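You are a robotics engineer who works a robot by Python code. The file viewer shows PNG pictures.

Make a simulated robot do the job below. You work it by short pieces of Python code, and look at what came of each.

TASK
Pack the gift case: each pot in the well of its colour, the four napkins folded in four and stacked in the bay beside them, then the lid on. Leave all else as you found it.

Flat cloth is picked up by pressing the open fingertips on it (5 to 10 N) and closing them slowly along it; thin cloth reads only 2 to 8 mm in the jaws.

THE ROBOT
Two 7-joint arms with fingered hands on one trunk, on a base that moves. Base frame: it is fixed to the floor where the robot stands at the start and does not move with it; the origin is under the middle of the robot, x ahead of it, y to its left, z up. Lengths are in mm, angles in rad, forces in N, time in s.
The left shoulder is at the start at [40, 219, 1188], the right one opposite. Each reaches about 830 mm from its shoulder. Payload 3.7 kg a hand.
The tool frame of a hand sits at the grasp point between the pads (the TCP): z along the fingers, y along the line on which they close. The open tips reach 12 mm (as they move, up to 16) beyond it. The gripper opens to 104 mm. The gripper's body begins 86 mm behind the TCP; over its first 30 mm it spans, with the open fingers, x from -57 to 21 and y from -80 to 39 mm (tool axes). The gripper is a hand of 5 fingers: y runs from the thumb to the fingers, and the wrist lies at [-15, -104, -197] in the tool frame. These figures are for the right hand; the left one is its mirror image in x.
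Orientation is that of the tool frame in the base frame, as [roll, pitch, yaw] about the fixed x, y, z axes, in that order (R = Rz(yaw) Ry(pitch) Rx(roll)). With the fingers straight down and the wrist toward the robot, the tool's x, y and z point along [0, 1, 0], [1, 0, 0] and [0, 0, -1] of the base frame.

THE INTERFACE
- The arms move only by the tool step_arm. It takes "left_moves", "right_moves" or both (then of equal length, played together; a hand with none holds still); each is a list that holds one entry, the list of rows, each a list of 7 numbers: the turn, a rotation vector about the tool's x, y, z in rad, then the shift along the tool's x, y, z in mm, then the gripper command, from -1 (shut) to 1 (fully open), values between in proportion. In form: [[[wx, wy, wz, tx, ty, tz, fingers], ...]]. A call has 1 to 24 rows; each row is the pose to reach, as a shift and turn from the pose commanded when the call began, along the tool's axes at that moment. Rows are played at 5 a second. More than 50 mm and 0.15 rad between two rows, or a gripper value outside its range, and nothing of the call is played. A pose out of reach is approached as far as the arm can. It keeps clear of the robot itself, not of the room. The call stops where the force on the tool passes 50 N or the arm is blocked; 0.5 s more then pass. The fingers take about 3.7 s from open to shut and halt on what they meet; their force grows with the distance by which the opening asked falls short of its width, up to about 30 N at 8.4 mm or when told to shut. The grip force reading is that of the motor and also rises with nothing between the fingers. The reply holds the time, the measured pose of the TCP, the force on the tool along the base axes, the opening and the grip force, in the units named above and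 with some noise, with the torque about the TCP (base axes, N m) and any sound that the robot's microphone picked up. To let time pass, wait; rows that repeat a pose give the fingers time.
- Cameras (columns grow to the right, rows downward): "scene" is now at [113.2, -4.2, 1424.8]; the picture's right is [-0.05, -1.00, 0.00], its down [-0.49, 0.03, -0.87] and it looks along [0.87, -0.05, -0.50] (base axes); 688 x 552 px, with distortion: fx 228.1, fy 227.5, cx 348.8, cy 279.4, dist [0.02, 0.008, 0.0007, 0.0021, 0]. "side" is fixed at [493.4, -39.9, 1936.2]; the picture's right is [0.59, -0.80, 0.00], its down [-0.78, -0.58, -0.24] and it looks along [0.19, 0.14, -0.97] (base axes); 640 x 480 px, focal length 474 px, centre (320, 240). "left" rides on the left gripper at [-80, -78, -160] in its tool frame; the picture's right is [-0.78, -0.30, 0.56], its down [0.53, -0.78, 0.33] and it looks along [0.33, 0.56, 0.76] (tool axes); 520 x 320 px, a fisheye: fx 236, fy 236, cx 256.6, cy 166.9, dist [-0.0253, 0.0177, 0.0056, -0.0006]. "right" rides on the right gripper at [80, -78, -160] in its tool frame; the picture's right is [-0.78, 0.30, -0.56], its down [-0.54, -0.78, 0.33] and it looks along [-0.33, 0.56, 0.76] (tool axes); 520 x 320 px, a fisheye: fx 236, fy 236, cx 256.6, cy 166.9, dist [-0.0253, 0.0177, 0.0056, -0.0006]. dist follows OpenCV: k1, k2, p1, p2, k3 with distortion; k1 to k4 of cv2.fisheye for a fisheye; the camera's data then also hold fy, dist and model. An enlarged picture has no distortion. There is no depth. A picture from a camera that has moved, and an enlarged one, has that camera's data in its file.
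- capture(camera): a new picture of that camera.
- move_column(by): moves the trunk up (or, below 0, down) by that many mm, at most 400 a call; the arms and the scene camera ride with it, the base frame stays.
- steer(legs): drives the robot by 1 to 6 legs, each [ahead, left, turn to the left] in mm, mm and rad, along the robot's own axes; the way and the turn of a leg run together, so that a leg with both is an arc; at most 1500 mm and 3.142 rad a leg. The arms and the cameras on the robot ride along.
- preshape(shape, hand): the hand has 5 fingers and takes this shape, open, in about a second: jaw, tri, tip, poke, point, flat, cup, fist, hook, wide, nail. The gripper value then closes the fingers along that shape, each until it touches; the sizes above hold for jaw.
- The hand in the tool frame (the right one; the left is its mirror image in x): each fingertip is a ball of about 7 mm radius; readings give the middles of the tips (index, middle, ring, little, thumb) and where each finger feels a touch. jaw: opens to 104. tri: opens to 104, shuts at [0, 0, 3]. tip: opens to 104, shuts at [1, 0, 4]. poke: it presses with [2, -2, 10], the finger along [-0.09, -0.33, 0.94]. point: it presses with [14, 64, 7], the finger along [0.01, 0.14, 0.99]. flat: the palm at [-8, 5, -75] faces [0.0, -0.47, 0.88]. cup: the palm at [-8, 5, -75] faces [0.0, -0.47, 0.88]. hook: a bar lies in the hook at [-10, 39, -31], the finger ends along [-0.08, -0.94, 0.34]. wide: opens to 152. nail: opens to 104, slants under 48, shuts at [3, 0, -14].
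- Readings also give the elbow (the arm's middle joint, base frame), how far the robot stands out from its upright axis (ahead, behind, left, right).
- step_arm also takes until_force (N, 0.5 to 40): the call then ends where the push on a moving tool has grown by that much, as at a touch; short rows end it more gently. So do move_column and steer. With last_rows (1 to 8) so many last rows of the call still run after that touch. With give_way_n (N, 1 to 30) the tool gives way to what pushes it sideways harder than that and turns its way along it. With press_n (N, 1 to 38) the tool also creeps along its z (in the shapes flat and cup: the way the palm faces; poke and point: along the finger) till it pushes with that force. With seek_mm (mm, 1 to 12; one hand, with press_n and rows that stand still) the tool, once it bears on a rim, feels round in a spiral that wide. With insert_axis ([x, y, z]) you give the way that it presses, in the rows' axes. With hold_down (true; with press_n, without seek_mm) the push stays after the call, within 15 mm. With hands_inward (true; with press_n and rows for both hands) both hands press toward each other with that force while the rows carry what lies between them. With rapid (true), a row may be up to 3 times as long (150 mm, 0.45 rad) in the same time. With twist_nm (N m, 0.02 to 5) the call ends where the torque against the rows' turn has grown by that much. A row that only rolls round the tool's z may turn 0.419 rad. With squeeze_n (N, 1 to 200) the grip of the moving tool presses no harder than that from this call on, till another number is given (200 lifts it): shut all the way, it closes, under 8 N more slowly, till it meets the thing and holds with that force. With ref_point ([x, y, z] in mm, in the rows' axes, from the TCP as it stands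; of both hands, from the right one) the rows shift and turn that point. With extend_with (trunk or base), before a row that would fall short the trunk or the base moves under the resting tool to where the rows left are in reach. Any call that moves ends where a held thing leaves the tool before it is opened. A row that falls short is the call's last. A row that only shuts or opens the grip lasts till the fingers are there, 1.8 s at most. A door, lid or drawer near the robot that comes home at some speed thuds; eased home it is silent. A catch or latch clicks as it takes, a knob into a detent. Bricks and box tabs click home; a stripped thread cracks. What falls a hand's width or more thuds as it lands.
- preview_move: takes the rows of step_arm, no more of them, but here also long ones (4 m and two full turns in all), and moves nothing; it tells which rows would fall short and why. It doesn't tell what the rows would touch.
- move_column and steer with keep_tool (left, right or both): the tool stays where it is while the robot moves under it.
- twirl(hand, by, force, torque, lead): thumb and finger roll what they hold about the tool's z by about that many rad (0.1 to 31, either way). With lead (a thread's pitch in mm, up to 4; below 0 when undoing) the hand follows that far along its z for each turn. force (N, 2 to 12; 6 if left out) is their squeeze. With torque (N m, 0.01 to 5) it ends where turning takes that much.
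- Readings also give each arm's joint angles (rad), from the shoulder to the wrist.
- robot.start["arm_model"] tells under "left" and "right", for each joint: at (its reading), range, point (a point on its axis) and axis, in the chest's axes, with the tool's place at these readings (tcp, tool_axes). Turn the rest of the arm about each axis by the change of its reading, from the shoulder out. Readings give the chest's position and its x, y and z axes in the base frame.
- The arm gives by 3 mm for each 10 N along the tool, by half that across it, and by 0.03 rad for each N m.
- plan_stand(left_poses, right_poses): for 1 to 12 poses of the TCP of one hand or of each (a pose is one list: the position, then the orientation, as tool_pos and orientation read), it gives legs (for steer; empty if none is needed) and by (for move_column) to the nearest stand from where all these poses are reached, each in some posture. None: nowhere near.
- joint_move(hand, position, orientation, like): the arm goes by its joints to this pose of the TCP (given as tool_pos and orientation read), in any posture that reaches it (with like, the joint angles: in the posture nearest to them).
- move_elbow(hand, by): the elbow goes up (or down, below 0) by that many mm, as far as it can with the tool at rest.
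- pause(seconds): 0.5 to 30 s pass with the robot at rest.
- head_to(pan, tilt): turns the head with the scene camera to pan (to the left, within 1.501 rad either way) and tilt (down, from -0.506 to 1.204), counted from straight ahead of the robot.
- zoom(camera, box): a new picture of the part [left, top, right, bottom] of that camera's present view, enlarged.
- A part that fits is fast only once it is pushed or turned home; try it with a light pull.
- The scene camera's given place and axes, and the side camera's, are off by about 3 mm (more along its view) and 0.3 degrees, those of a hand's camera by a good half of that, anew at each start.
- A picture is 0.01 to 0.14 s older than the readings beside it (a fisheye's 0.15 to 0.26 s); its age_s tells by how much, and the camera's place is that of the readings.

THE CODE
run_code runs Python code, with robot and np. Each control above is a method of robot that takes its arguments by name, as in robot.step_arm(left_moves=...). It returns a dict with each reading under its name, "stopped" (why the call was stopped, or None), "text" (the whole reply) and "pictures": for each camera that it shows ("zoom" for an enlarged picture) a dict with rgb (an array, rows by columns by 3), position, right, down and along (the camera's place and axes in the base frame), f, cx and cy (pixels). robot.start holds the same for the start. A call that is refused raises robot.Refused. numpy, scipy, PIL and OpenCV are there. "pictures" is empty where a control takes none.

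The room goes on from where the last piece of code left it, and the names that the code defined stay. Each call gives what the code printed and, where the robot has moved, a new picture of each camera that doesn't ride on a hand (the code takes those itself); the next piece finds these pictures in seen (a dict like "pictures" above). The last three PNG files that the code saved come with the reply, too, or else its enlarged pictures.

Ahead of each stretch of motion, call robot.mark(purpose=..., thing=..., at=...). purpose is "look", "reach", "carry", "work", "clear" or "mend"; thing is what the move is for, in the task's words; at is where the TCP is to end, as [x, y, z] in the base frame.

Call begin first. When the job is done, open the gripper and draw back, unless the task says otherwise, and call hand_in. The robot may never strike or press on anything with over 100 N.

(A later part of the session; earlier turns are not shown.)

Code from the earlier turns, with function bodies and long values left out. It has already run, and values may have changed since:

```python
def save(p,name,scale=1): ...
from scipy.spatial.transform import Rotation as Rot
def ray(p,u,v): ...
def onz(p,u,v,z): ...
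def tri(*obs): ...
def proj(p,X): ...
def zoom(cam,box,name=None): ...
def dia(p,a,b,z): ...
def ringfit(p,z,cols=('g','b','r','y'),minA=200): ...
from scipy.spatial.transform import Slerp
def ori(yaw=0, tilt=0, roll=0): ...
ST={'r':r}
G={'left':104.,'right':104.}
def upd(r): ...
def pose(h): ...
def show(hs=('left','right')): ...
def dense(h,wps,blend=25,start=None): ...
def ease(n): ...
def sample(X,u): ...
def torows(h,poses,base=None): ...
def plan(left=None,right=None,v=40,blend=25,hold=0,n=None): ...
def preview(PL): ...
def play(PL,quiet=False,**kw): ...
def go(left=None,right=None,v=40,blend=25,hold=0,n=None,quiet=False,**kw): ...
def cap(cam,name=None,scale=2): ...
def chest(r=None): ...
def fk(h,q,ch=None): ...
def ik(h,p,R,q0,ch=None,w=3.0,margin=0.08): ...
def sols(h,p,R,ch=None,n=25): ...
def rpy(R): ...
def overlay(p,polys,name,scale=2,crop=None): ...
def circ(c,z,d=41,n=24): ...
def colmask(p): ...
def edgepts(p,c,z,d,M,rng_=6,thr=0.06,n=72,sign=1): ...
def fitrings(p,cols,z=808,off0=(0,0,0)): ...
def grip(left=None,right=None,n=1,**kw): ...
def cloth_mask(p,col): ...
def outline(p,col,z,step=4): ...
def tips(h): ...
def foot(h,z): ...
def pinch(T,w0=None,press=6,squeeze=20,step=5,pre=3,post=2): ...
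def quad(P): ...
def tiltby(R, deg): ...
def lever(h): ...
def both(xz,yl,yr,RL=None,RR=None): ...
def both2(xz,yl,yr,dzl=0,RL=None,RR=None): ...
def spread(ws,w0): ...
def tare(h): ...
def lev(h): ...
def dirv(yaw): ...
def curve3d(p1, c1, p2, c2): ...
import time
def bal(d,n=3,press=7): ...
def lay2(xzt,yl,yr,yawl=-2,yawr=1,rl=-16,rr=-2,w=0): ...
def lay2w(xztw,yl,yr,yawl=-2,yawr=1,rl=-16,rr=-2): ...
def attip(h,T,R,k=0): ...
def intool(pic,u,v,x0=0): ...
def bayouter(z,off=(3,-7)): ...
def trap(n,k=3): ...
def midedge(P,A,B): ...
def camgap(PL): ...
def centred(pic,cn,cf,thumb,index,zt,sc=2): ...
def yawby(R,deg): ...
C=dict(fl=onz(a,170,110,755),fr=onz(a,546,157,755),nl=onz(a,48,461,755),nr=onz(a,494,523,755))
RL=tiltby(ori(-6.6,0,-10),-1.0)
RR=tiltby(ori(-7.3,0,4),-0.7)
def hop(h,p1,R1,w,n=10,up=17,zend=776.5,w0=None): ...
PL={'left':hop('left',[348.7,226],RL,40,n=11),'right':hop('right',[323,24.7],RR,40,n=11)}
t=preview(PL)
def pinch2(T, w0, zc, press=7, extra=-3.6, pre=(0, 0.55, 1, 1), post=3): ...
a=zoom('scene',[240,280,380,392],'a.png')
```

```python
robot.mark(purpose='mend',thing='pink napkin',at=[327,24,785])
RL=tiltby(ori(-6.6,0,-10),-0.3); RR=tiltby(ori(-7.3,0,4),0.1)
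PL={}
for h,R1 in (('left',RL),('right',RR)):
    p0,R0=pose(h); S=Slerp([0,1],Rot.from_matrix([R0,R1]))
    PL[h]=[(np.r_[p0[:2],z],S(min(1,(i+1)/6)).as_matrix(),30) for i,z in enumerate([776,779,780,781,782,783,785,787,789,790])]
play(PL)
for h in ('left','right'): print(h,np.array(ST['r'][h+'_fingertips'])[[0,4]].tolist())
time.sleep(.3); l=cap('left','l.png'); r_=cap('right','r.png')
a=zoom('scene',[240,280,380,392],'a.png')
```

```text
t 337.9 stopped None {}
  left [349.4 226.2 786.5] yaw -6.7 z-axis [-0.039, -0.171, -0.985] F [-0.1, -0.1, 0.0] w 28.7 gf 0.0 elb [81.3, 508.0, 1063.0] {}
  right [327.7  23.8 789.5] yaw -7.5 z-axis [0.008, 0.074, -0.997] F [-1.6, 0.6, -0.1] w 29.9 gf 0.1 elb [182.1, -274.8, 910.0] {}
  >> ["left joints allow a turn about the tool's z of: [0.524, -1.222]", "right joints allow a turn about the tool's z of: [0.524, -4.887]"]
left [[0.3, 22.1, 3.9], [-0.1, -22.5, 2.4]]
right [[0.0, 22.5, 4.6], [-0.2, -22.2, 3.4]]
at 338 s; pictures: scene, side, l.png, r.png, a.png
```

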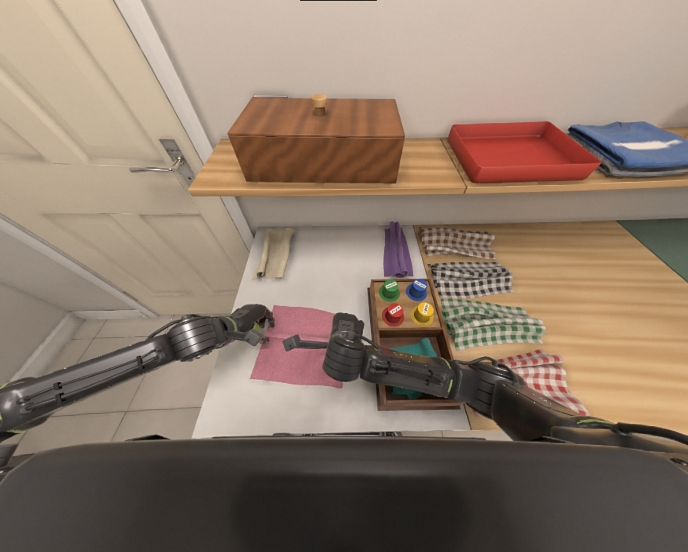

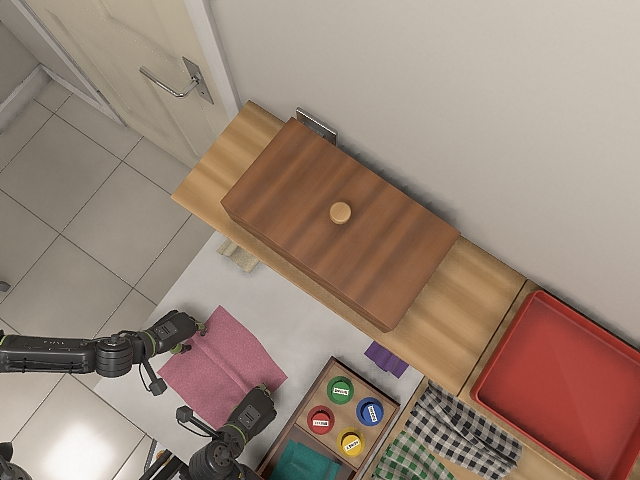

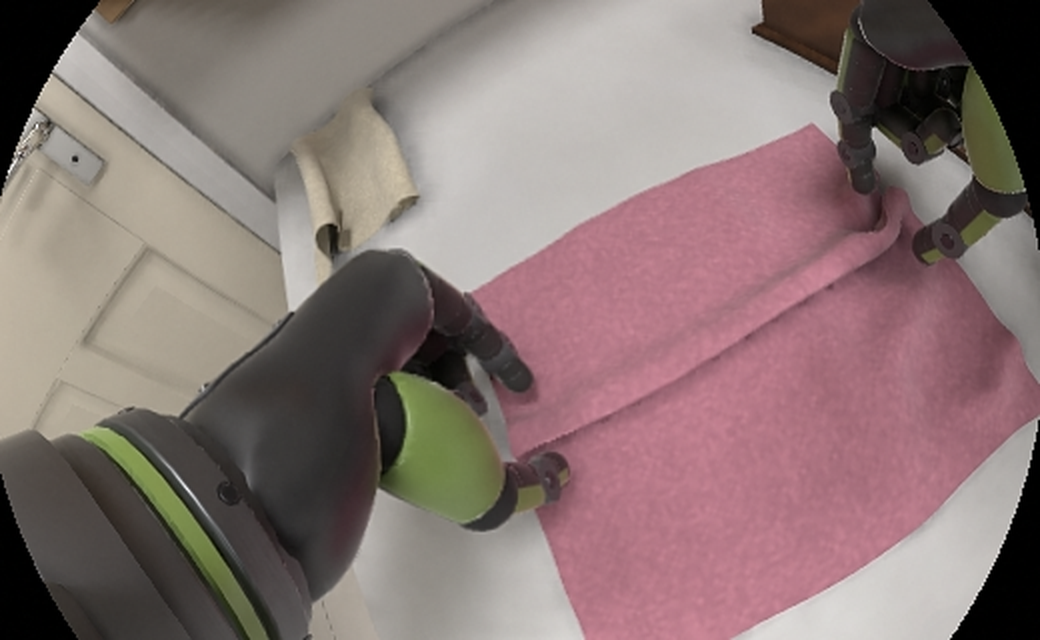

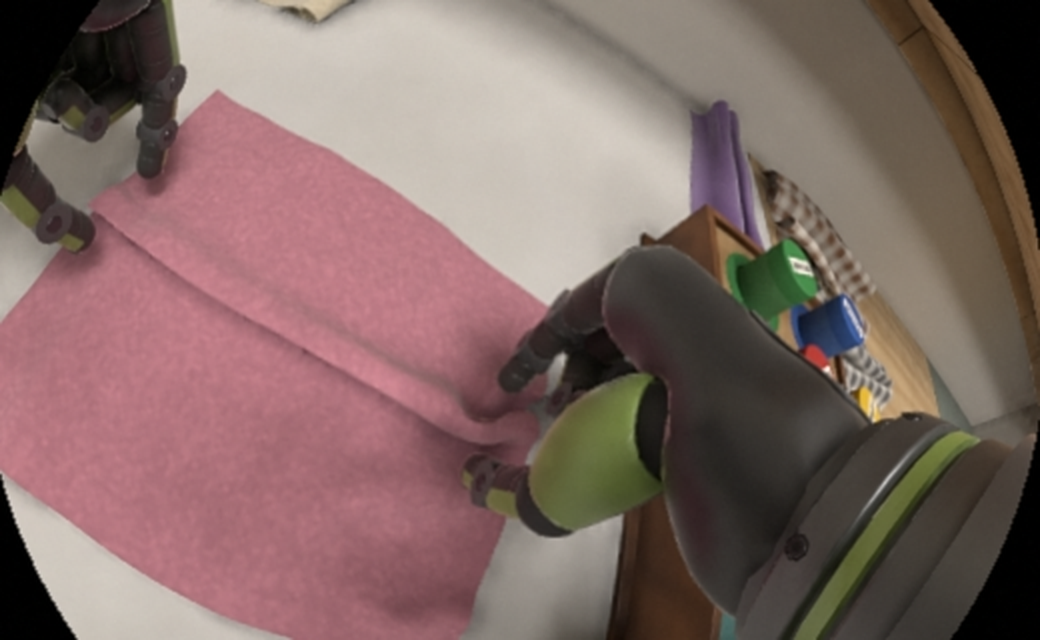

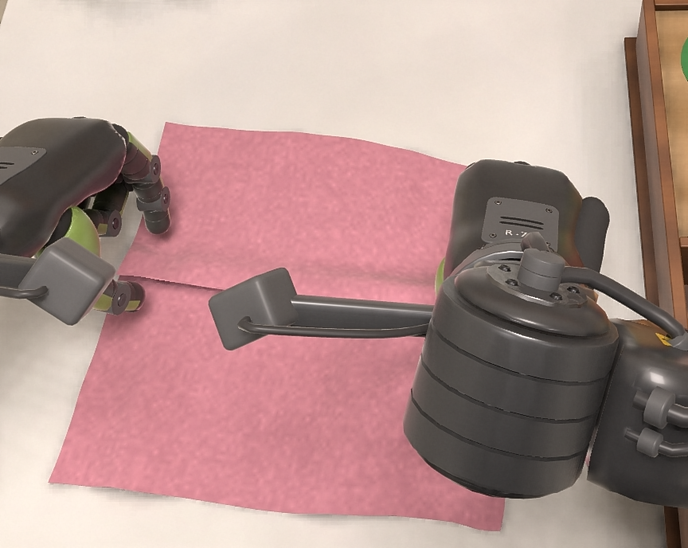

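```python
s=zoom('side',[150,295,320,423],'s.png')
C=dict(fl=onz(a,166,122,755),nl=onz(a,49,483,755),nr=onz(a,502,529,755))
for k,v in C.items(): print(k,v.round(1))
print('fr left cam',onz(l,812/2,123/2,760).round(1),'nr left cam ~',onz(l,1046/2,410/2,760).round(1),'fl right cam',onz(r_,218/2,91/2,760).round(1))
print('right ridge near base',onz(r_,490/2,447/2,763).round(1),'far base',onz(r_,500/2,410/2,763).round(1))
print('left pleat tip',onz(l,540/2,443/2,764).round(1),'far base',onz(l,540/2,405/2,760).round(1))
S=robot.capture(camera='side')['pictures']['side']
P=outline(s,'pink',755,step=2); print(quad(P).round(1))
lz=zoom('left',[400,60,510,145],'l.png'); rz=zoom('right',[10,60,120,145],'r.png')
```

```text
fl [448.9 239.3 755. ]
nl [230.1 259.3 755. ]
nr [208.1  18.  755. ]
fr left cam [410.6  -0.8 760. ] nr left cam ~ [213.1  25.6 760. ] fl right cam [451.  229.7 760. ]
right ridge near base [323.4  15.3 763. ] far base [342.8  14.4 763. ]
left pleat tip [345.7 229.3 764. ] far base [363.7 221.7 760. ]
[[229.4 253.3]
 [242.4  46.8]
 [407.9  -6.2]
 [443.9 234.6]]
at 338 s; pictures: s.png, l.png, r.png
```

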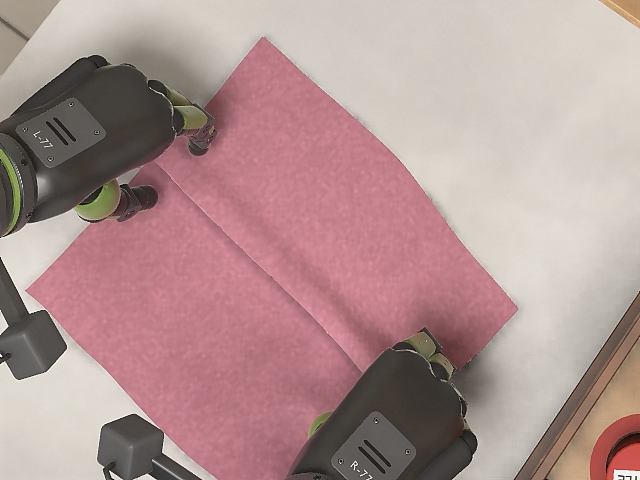

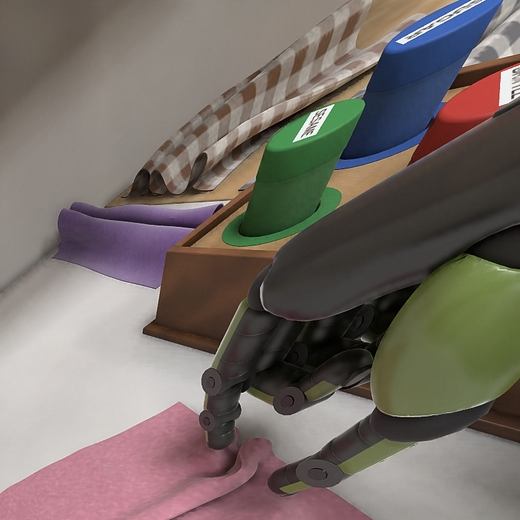

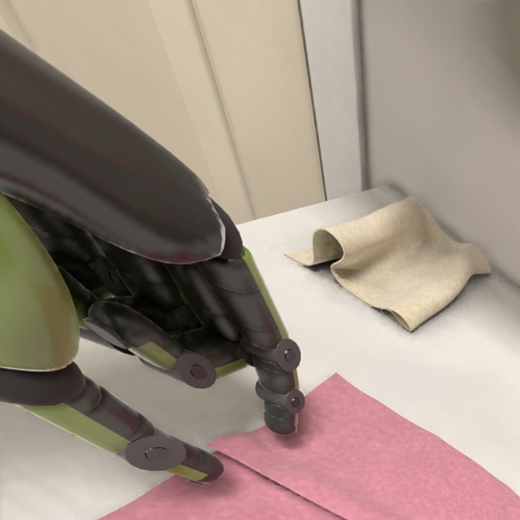

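```python
PL={}
for h,xy,zc,k0 in (('left',[355,222],768.2,6),('right',[334,21],768.3,4)):
    p0,R0=pose(h); rows=[(np.r_[p0[:2]+(np.array(xy)-p0[:2])*0.7,p0[2]-2],R0,30),(np.r_[xy,779],R0,30),(np.r_[xy,772],R0,30)]
    rows+=[(np.r_[xy,zc],R0,30 if i<k0 else 104) for i in range(3,12)]
    rows+=[(np.r_[xy,z],R0,74) for z in (773,780,785,786)]
    PL[h]=rows
play(PL)
for h in ('left','right'): print(h,np.array(ST['r'][h+'_fingertips'])[[0,4]].tolist())
time.sleep(.3); l=cap('left','l.png'); r_=cap('right','r.png')
a=zoom('scene',[240,280,380,392],'a.png')
```

```text
t 347.0 stopped None {}
  left [355.6 221.5 785.9] yaw -6.7 z-axis [-0.039, -0.172, -0.984] F [-0.1, 0.0, -0.1] w 54.8 gf 0.1 elb [85.1, 504.0, 1055.9] {}
  right [333.7  21.3 786.2] yaw -7.5 z-axis [0.008, 0.074, -0.997] F [-1.7, 0.3, -0.1] w 74.5 gf 0.1 elb [184.1, -278.1, 911.9] {}
  >> ["left joints allow a turn about the tool's z of: [0.524, -1.222]", "right joints allow a turn about the tool's z of: [0.524, -4.887]"]
left [[-1.1, 32.0, 4.9], [-0.1, -33.7, 3.6]]
right [[-0.4, 44.0, 4.4], [1.4, -45.1, 2.9]]
at 347 s; pictures: scene, side, l.png, r.png, a.png
```

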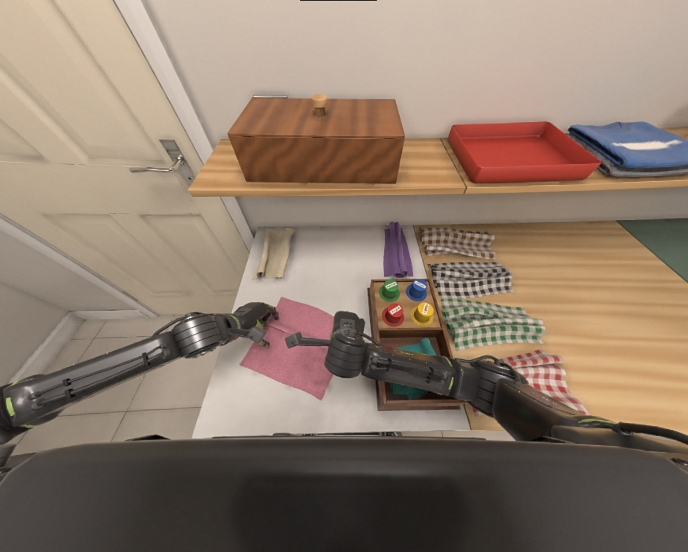

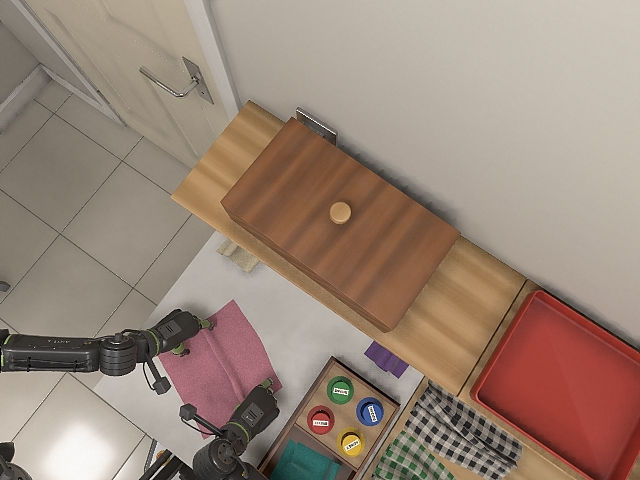

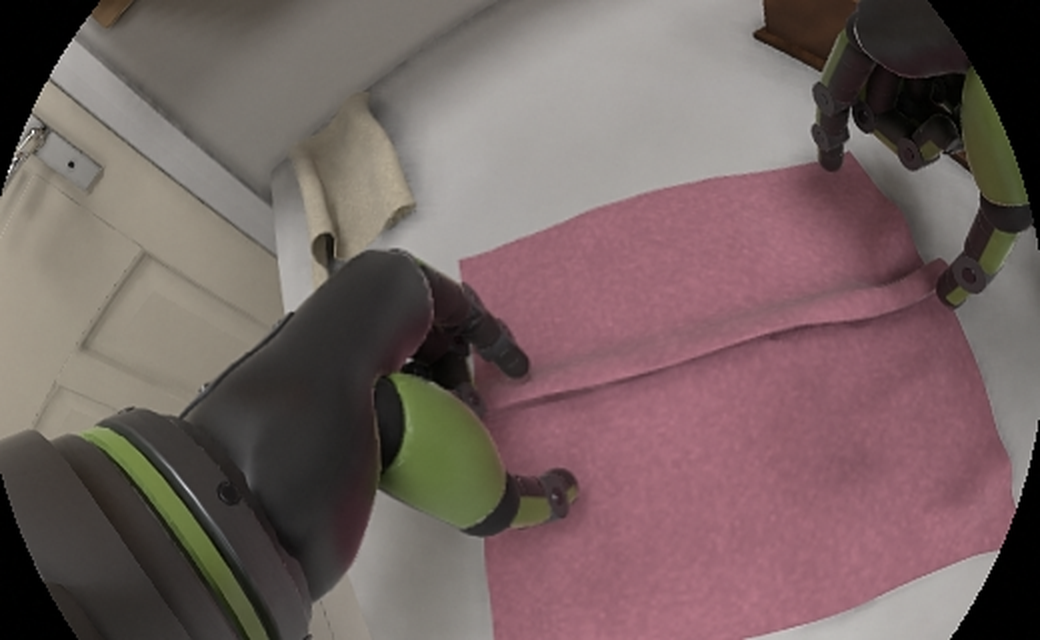

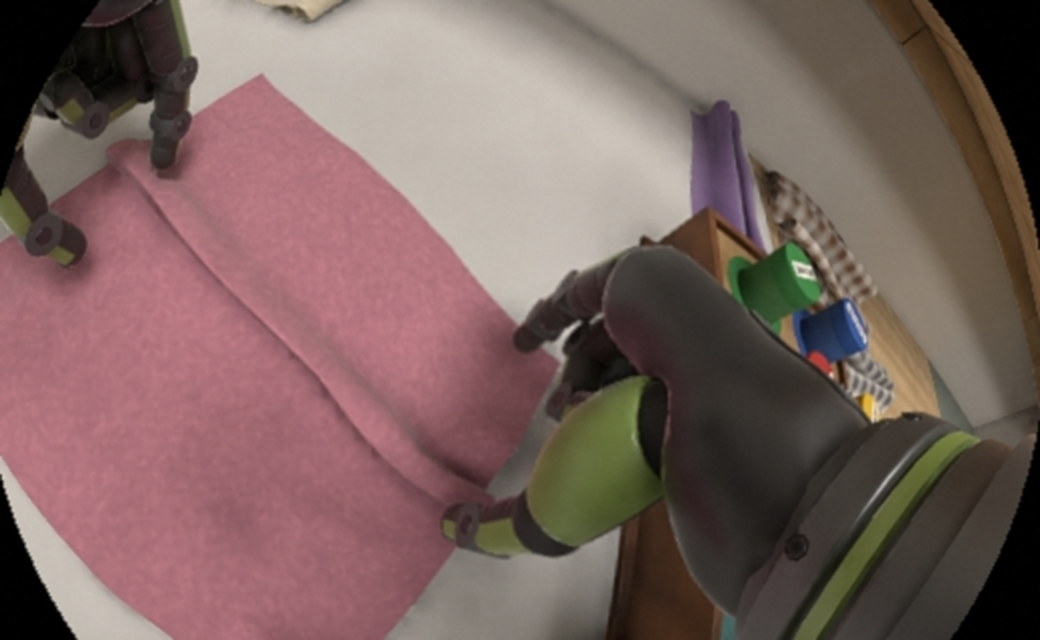

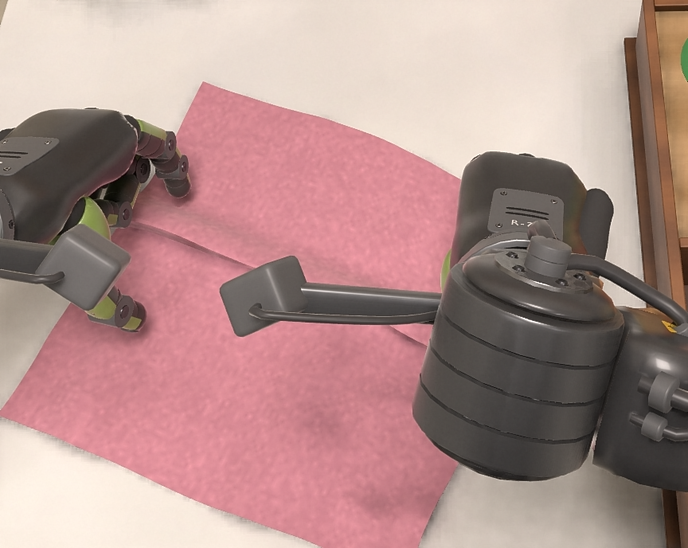

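```python
s=zoom('side',[150,290,330,450],'s.png')
P=outline(s,'pink',755,step=2)
C=dict(fl=onz(a,203,82,755),nl=onz(a,0,414,755),fr=onz(l,851/2,152/2,760)-[1,3,5])
k=np.argmin(P[:,0]); C['nr']=P[k]+[0,3,0]
for k,v in C.items(): print(k,v.round(1))
ex=(C['fl']+C['fr']-C['nl']-C['nr'])/2; Lx=np.linalg.norm(ex); ex/=Lx; ey=np.array([-ex[1],ex[0],0]); cen=sum(C.values())/4
print('yaw',np.degrees(np.arctan2(ex[1],ex[0])),'Lx',Lx,'cen',cen)
print('far edge mid',onz(a,375,135,755).round(1),'near edge mid',onz(a,190,500,755).round(1),'pleat mid',onz(l,740/2,345/2,764).round(1))
```

```text
fl [479.3 220.7 755. ]
nl [265.8 295.4 755. ]
fr [384.1  -8.  755. ]
nr [214.2 156.1 755. ]
yaw -31.921801616651084 Lx 225.8267434700449 cen [335.84 166.06 755.  ]
far edge mid [439.9 103.5 755. ] near edge mid [221.9 182.9 755. ] pleat mid [337.4 126.4 764. ]
at 347 s; pictures: s.png
```

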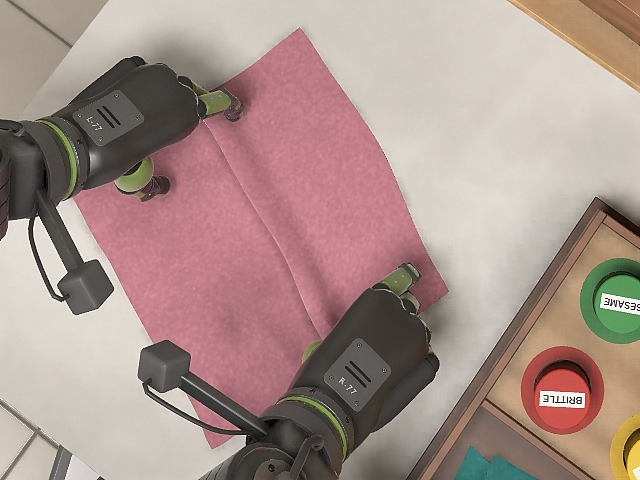

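```python
print('nr',onz(s,213,448,755).round(1))
robot.mark(purpose='mend',thing='pink napkin',at=[365,36,775])
ti={'left':np.array([0.5,17,4.2]),'right':np.array([-0.3,17.5,4.3])}
RLi=ori(-25,-14,-16); RRi=ori(15,-14,10)
tl_=np.array([230,82,776.])-RLi@ti['left']; tr_=np.array([376,34,776.])-RRi@ti['right']; print(tl_,tr_)
pl_,Rl_=pose('left'); pr_,Rr_=pose('right')
PL=plan(left=[(pl_+[-10,-10,24],Rl_,30),(tl_+[10,20,28],RLi,20),(tl_,RLi,20)],right=[(pr_+[4,0,24],Rr_,40),(tr_+[-3,-2,24],RRi,20),(tr_,RRi,20)],v=26,blend=15)
t=preview(PL); print(t.split('\n')[0],len(PL['left']),camgap(PL))
if 'every row' in t and camgap(PL).min()>70: play(PL)
for h in ('left','right'): print(h,tips(h)[[0,4]].round(1).tolist())
time.sleep(.3); l=cap('left'); r_=cap('right')
overlay(l,[foot('left',760)],'l.png'); overlay(r_,[foot('right',760)],'r.png')
```

```text
nr [182.2  65.  755. ]
[216.25  89.16 784.16] [360.72  29.44 784.39]
every row is in reach 11 [ 79.  72.  69.  71.  79.  90. 104. 119. 133. 139. 142.]
left [[387.1, 215.8, 780.7], [322.0, 224.7, 783.0]]
right [[377.3, 15.5, 781.7], [289.2, 28.8, 783.5]]
at 347 s; pictures: scene, side, l.png, r.png
```

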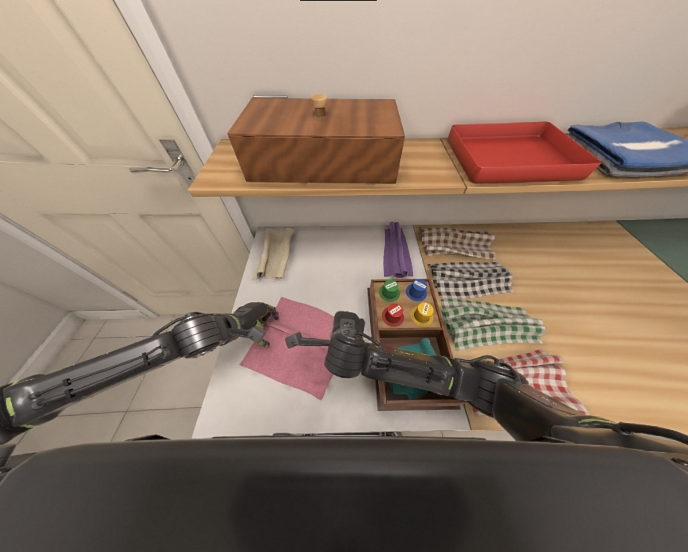

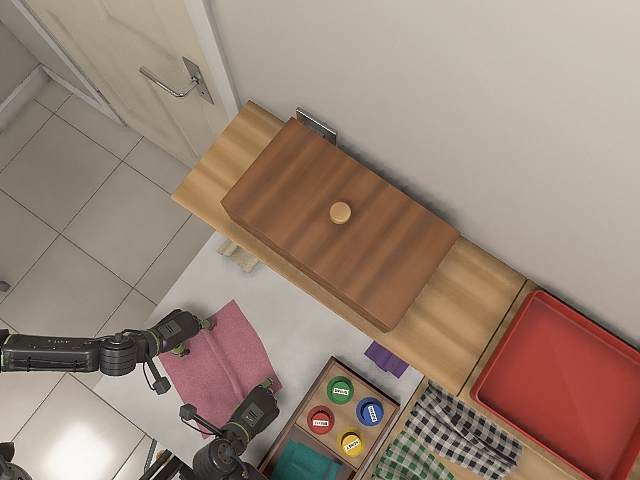

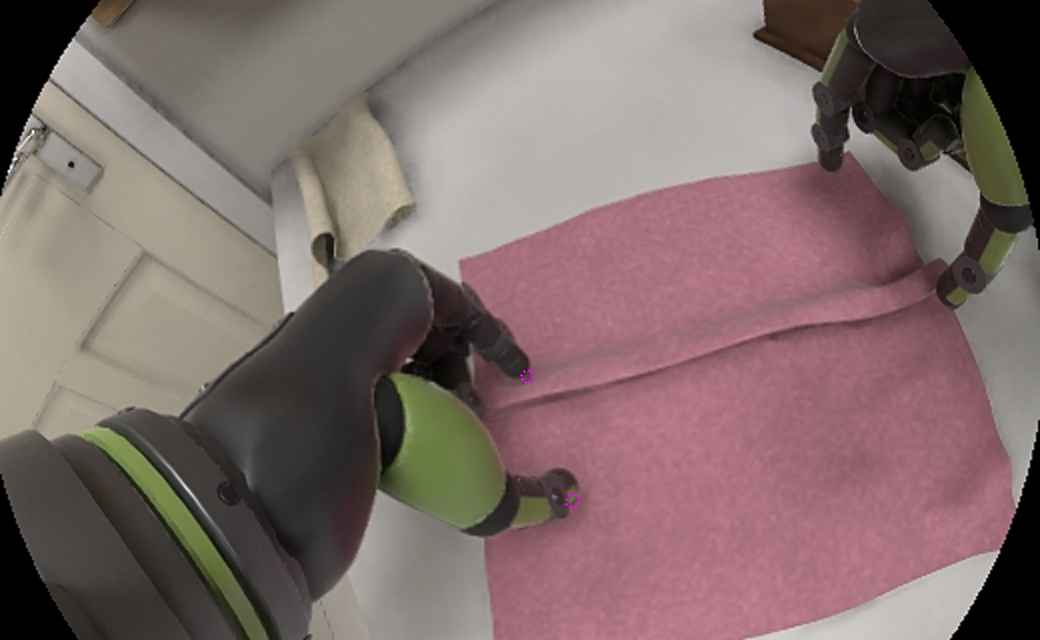

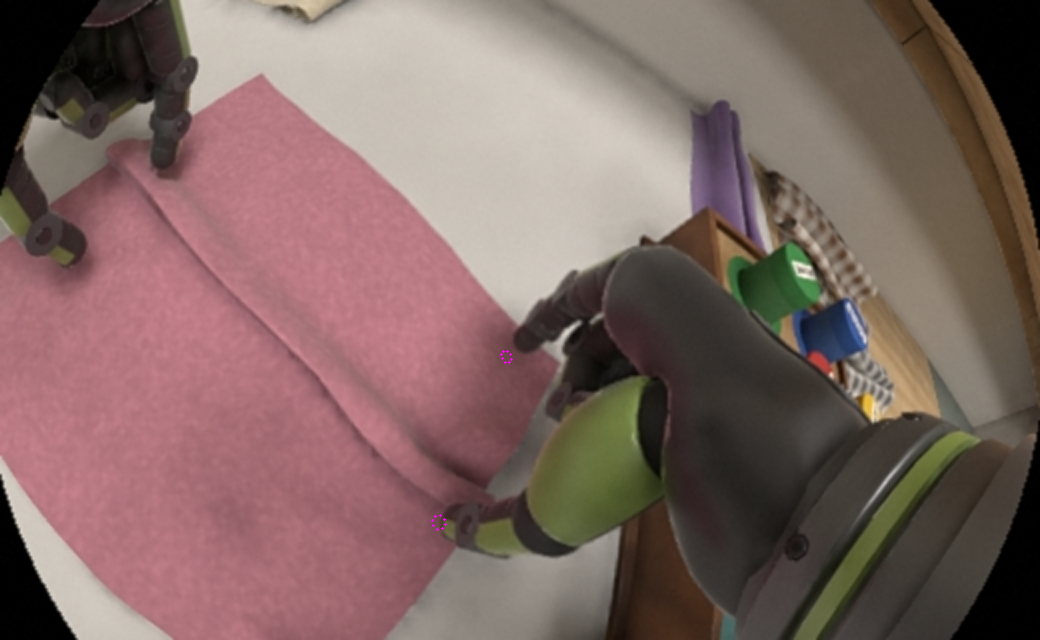

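```python
if 'every row' in t and camgap(PL).min()>64: play(PL)
for h in ('left','right'): print(h,tips(h)[[0,4]].round(1).tolist())
time.sleep(.3); l=cap('left'); r_=cap('right')
overlay(l,[foot('left',760)],'l.png'); overlay(r_,[foot('right',760)],'r.png')
```

```text
t 349.9 stopped None {}
  left [215.9  89.3 783.3] yaw -24.9 z-axis [-0.328, -0.145, -0.934] F [-0.1, -0.1, -0.1] w 17.7 gf 0.2 elb [103.0, 452.9, 983.2] {}
  right [360.8  28.8 784.4] yaw 14.8 z-axis [-0.277, 0.099, -0.956] F [-1.3, 0.3, 0.3] w 18.8 gf 0.1 elb [214.9, -299.9, 936.9] {}
  >> ["left joints allow a turn about the tool's z of: [3.142, -0.873]", "right joints allow a turn about the tool's z of: [2.094, -3.665]"]
left [[229.7, 82.2, 775.5], [199.2, 96.2, 785.2]]
right [[375.4, 33.6, 776.4], [342.9, 25.5, 785.9]]
at 350 s; pictures: scene, side, l.png, r.png
```

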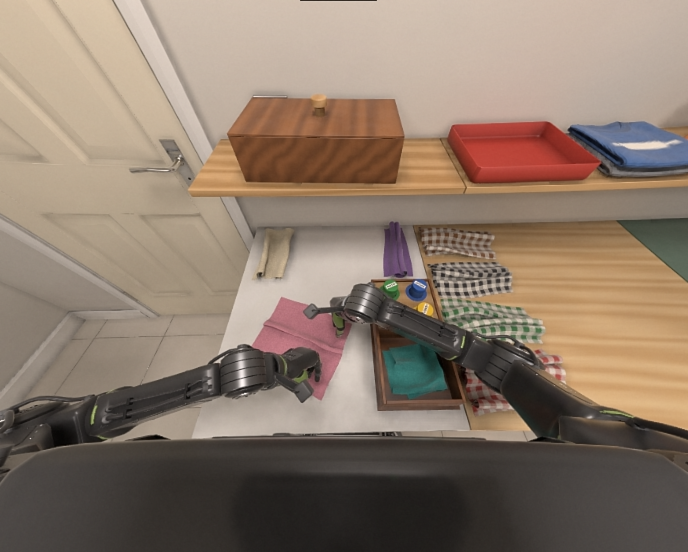

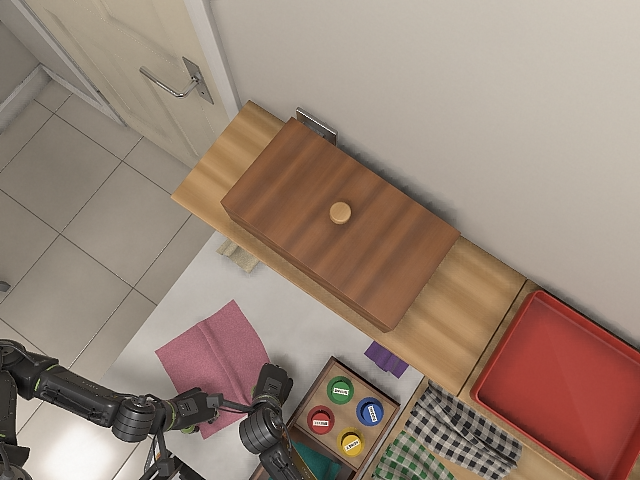

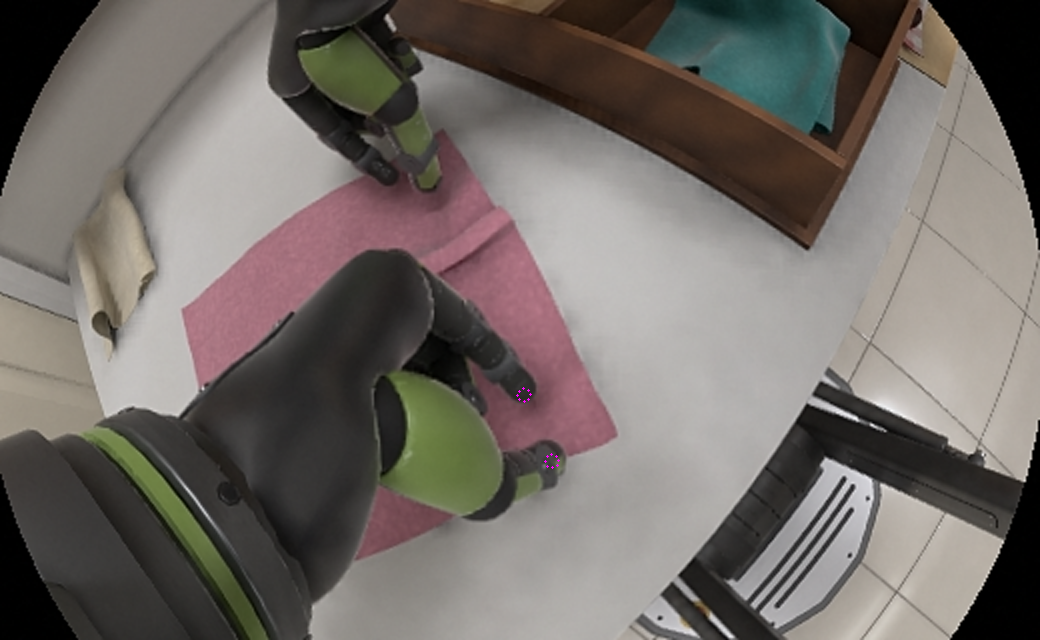

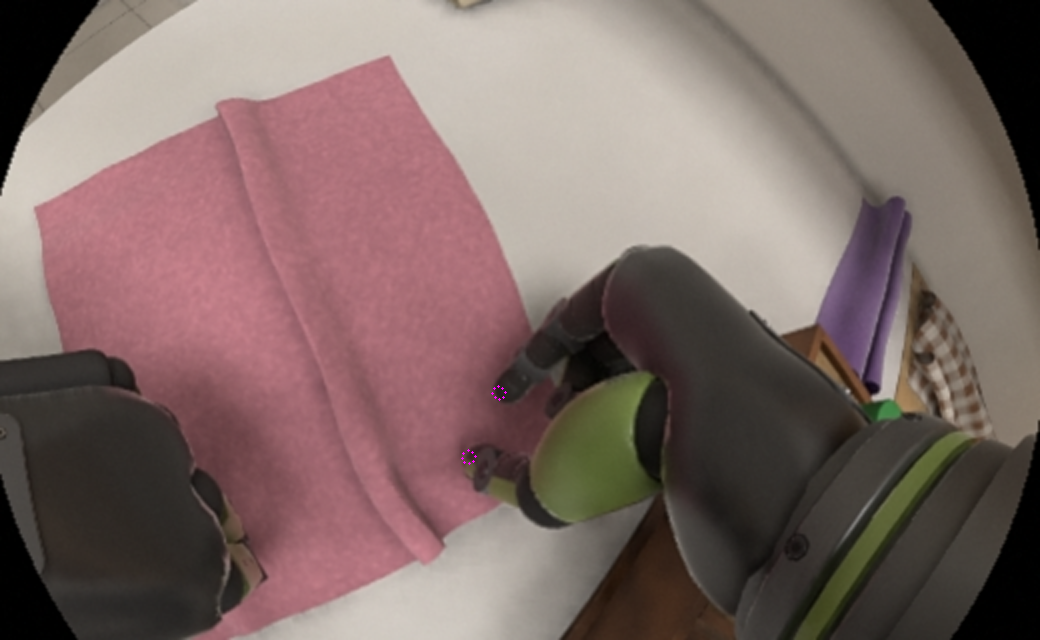

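```python
pl_,Rl_=pose('left'); pr_,Rr_=pose('right')
u=np.r_[0,0,0,0,trap(7,2)]; dz=np.r_[0.5,0.95,np.ones(9)]
PL={'left':[(pl_+np.array([0,0,-10*z]),Rl_,20) for k,z in zip(u,dz)],'right':[(pr_+np.array([36*k,5*k,-10.5*z]),Rr_,20) for k,z in zip(u,dz)]}
play(PL,press_n=4.5)
time.sleep(.3); l=cap('left','l.png'); r_=cap('right','r.png')
a=zoom('scene',[235,280,375,392],'a.png')
```

```text
t 352.6 stopped None {}
  left [214.5  87.9 772.9] yaw -25.0 z-axis [-0.324, -0.148, -0.934] F [-0.7, 0.8, 4.3] w 20.9 gf 0.0 elb [98.9, 451.1, 980.1] {'left_touch': [[4.7, 17.0, 10.7], None, None, None, None]}
  right [394.2  36.5 774.3] yaw 15.1 z-axis [-0.268, 0.106, -0.958] F [-4.1, 0.2, 9.1] w 18.8 gf 0.1 elb [226.0, -286.9, 941.0] {'right_touch': [[-4.2, 15.6, 10.7], None, None, None, None]}
  >> ["left joints allow a turn about the tool's z of: [3.142, -0.873]", "right joints allow a turn about the tool's z of: [2.269, -2.618]"]
at 353 s; pictures: scene, side, l.png, r.png, a.png
```

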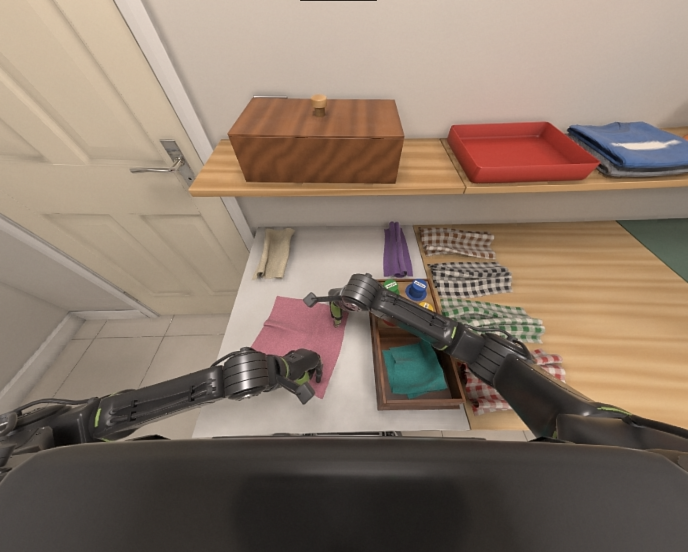

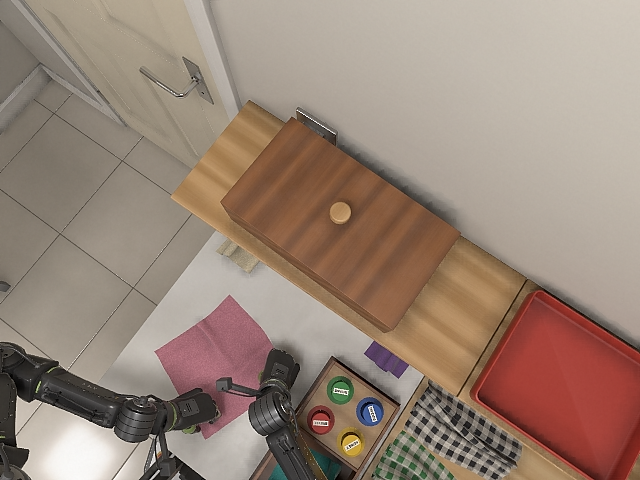

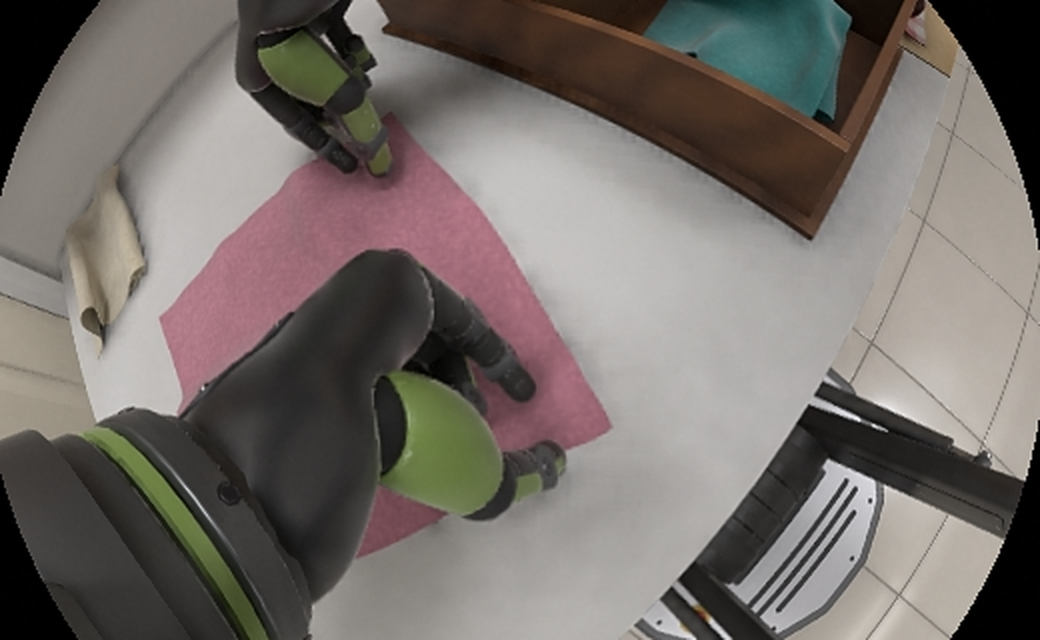

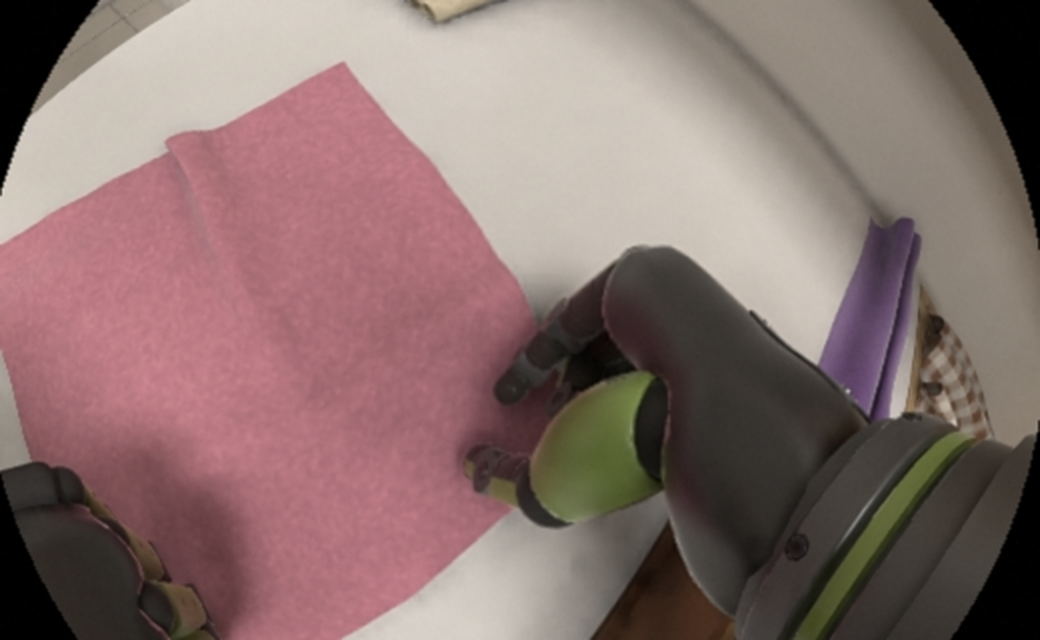

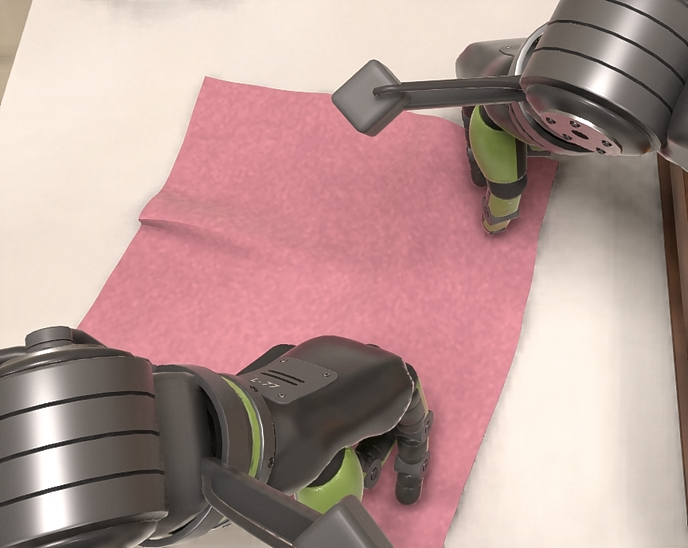

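```python
s=zoom('side',[140,280,320,450])
P=outline(s,'pink',755,step=1)
C=dict(fl=onz(a,205,76,755),fr=onz(l,391/2,113/2,760)-[1,3,5],nr=onz(l,611/2,427/2,760)-[2,1,5]); C['nl']=P[np.argmax(P[:,1])]+[0,5,0]
for k,v in C.items(): print(k,v.round(1))
print('fr scene',onz(a,556,160,755).round(1))
def midpts(C,inL=27,inR=27):
    ml=(C['fl']+C['nl'])/2; mr=(C['fr']+C['nr'])/2; d=(ml-mr)/np.linalg.norm(ml-mr)
    yl=np.degrees(np.arctan2(*(C['fl']-C['nl'])[[1,0]])); yr=np.degrees(np.arctan2(*(C['fr']-C['nr'])[[1,0]]))
    print('width',np.linalg.norm(ml-mr).round(1),'Ls',np.linalg.norm(C['fl']-C['nl']).round(1),np.linalg.norm(C['fr']-C['nr']).round(1),'yaws',round(yl,1),round(yr,1))
    return (ml-d*inL+[2,0,0])[:2],(mr+d*inR+[2.5,-7,0])[:2],np.degrees(np.arctan2(-d[0],d[1]))
pL,pR,yw=midpts(C,32,26); print(pL,pR,yw)
robot.mark(purpose='reach',thing='pink napkin',at=[float(pL[0]),float(pL[1]),777])
RL=tiltby(ori(yw,0,-12),0.0); RR=tiltby(ori(yw,0,7),0.0)
pl_,Rl_=pose('left'); pr_,Rr_=pose('right')
PL=plan(left=[(pl_+[2,4,28],Rl_,24),(np.r_[(pl_[:2]+pL)/2+[-10,20],812],ori(yw,-5,-16),66),(np.r_[pL,805],RL,66),(np.r_[pL,781],RL,66)],
        right=[(pr_+[0,0,26],Rr_,24),(np.r_[(pr_[:2]+pR)/2+[10,0],812],ori(5,-8,9),66),(np.r_[pR,805],RR,66),(np.r_[pR,784],RR,66)],v=30,blend=15)
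t=preview(PL); print(t.split('\n')[0],len(PL['left']),camgap(PL))
if 'every row' in t and camgap(PL).min()>64: play(PL)
for h in ('left','right'): print(h,tips(h)[[0,4]].round(1).tolist())
time.sleep(.3); l=cap('left','l.png'); r_=cap('right','r.png')
a=zoom('scene',[230,280,380,400],'a.png')
```

```text
fl [483.6 236.3 755. ]
fr [414.6   1.2 755. ]
nr [184.7  64.8 755. ]
nl [264.3 295.3 755. ]
fr scene [421.8   2.6 755. ]
width 244.3 Ls 227.1 238.5 yaws -15.1 -15.5
[366.22 235.28] [310.07  50.76] -17.69910410637653
every row is in reach 11 [176. 171. 145. 122. 107.  96.  83.  79.  85.  88.  88.]
t 355.5 stopped None {}
  left [366.  236.  778.5] yaw -17.6 z-axis [-0.069, -0.198, -0.978] F [-0.2, 0.3, 0.2] w 69.6 gf 0.0 elb [89.1, 512.0, 1075.0] {}
  right [311.3  49.1 780.4] yaw -17.9 z-axis [0.029, 0.109, -0.994] F [-1.6, 0.9, 0.1] w 65.0 gf 0.1 elb [164.1, -235.8, 897.1] {}
  >> ["left joints allow a turn about the tool's z of: [0.175, -2.269]", "right joints allow a turn about the tool's z of: [0.349, -1.92]"]
left [[403.7, 223.1, 774.1], [326.9, 247.5, 775.6]]
right [[349.1, 37.4, 776.5], [272.3, 62.0, 778.0]]
at 356 s; pictures: scene, side, l.png, r.png, a.png
```

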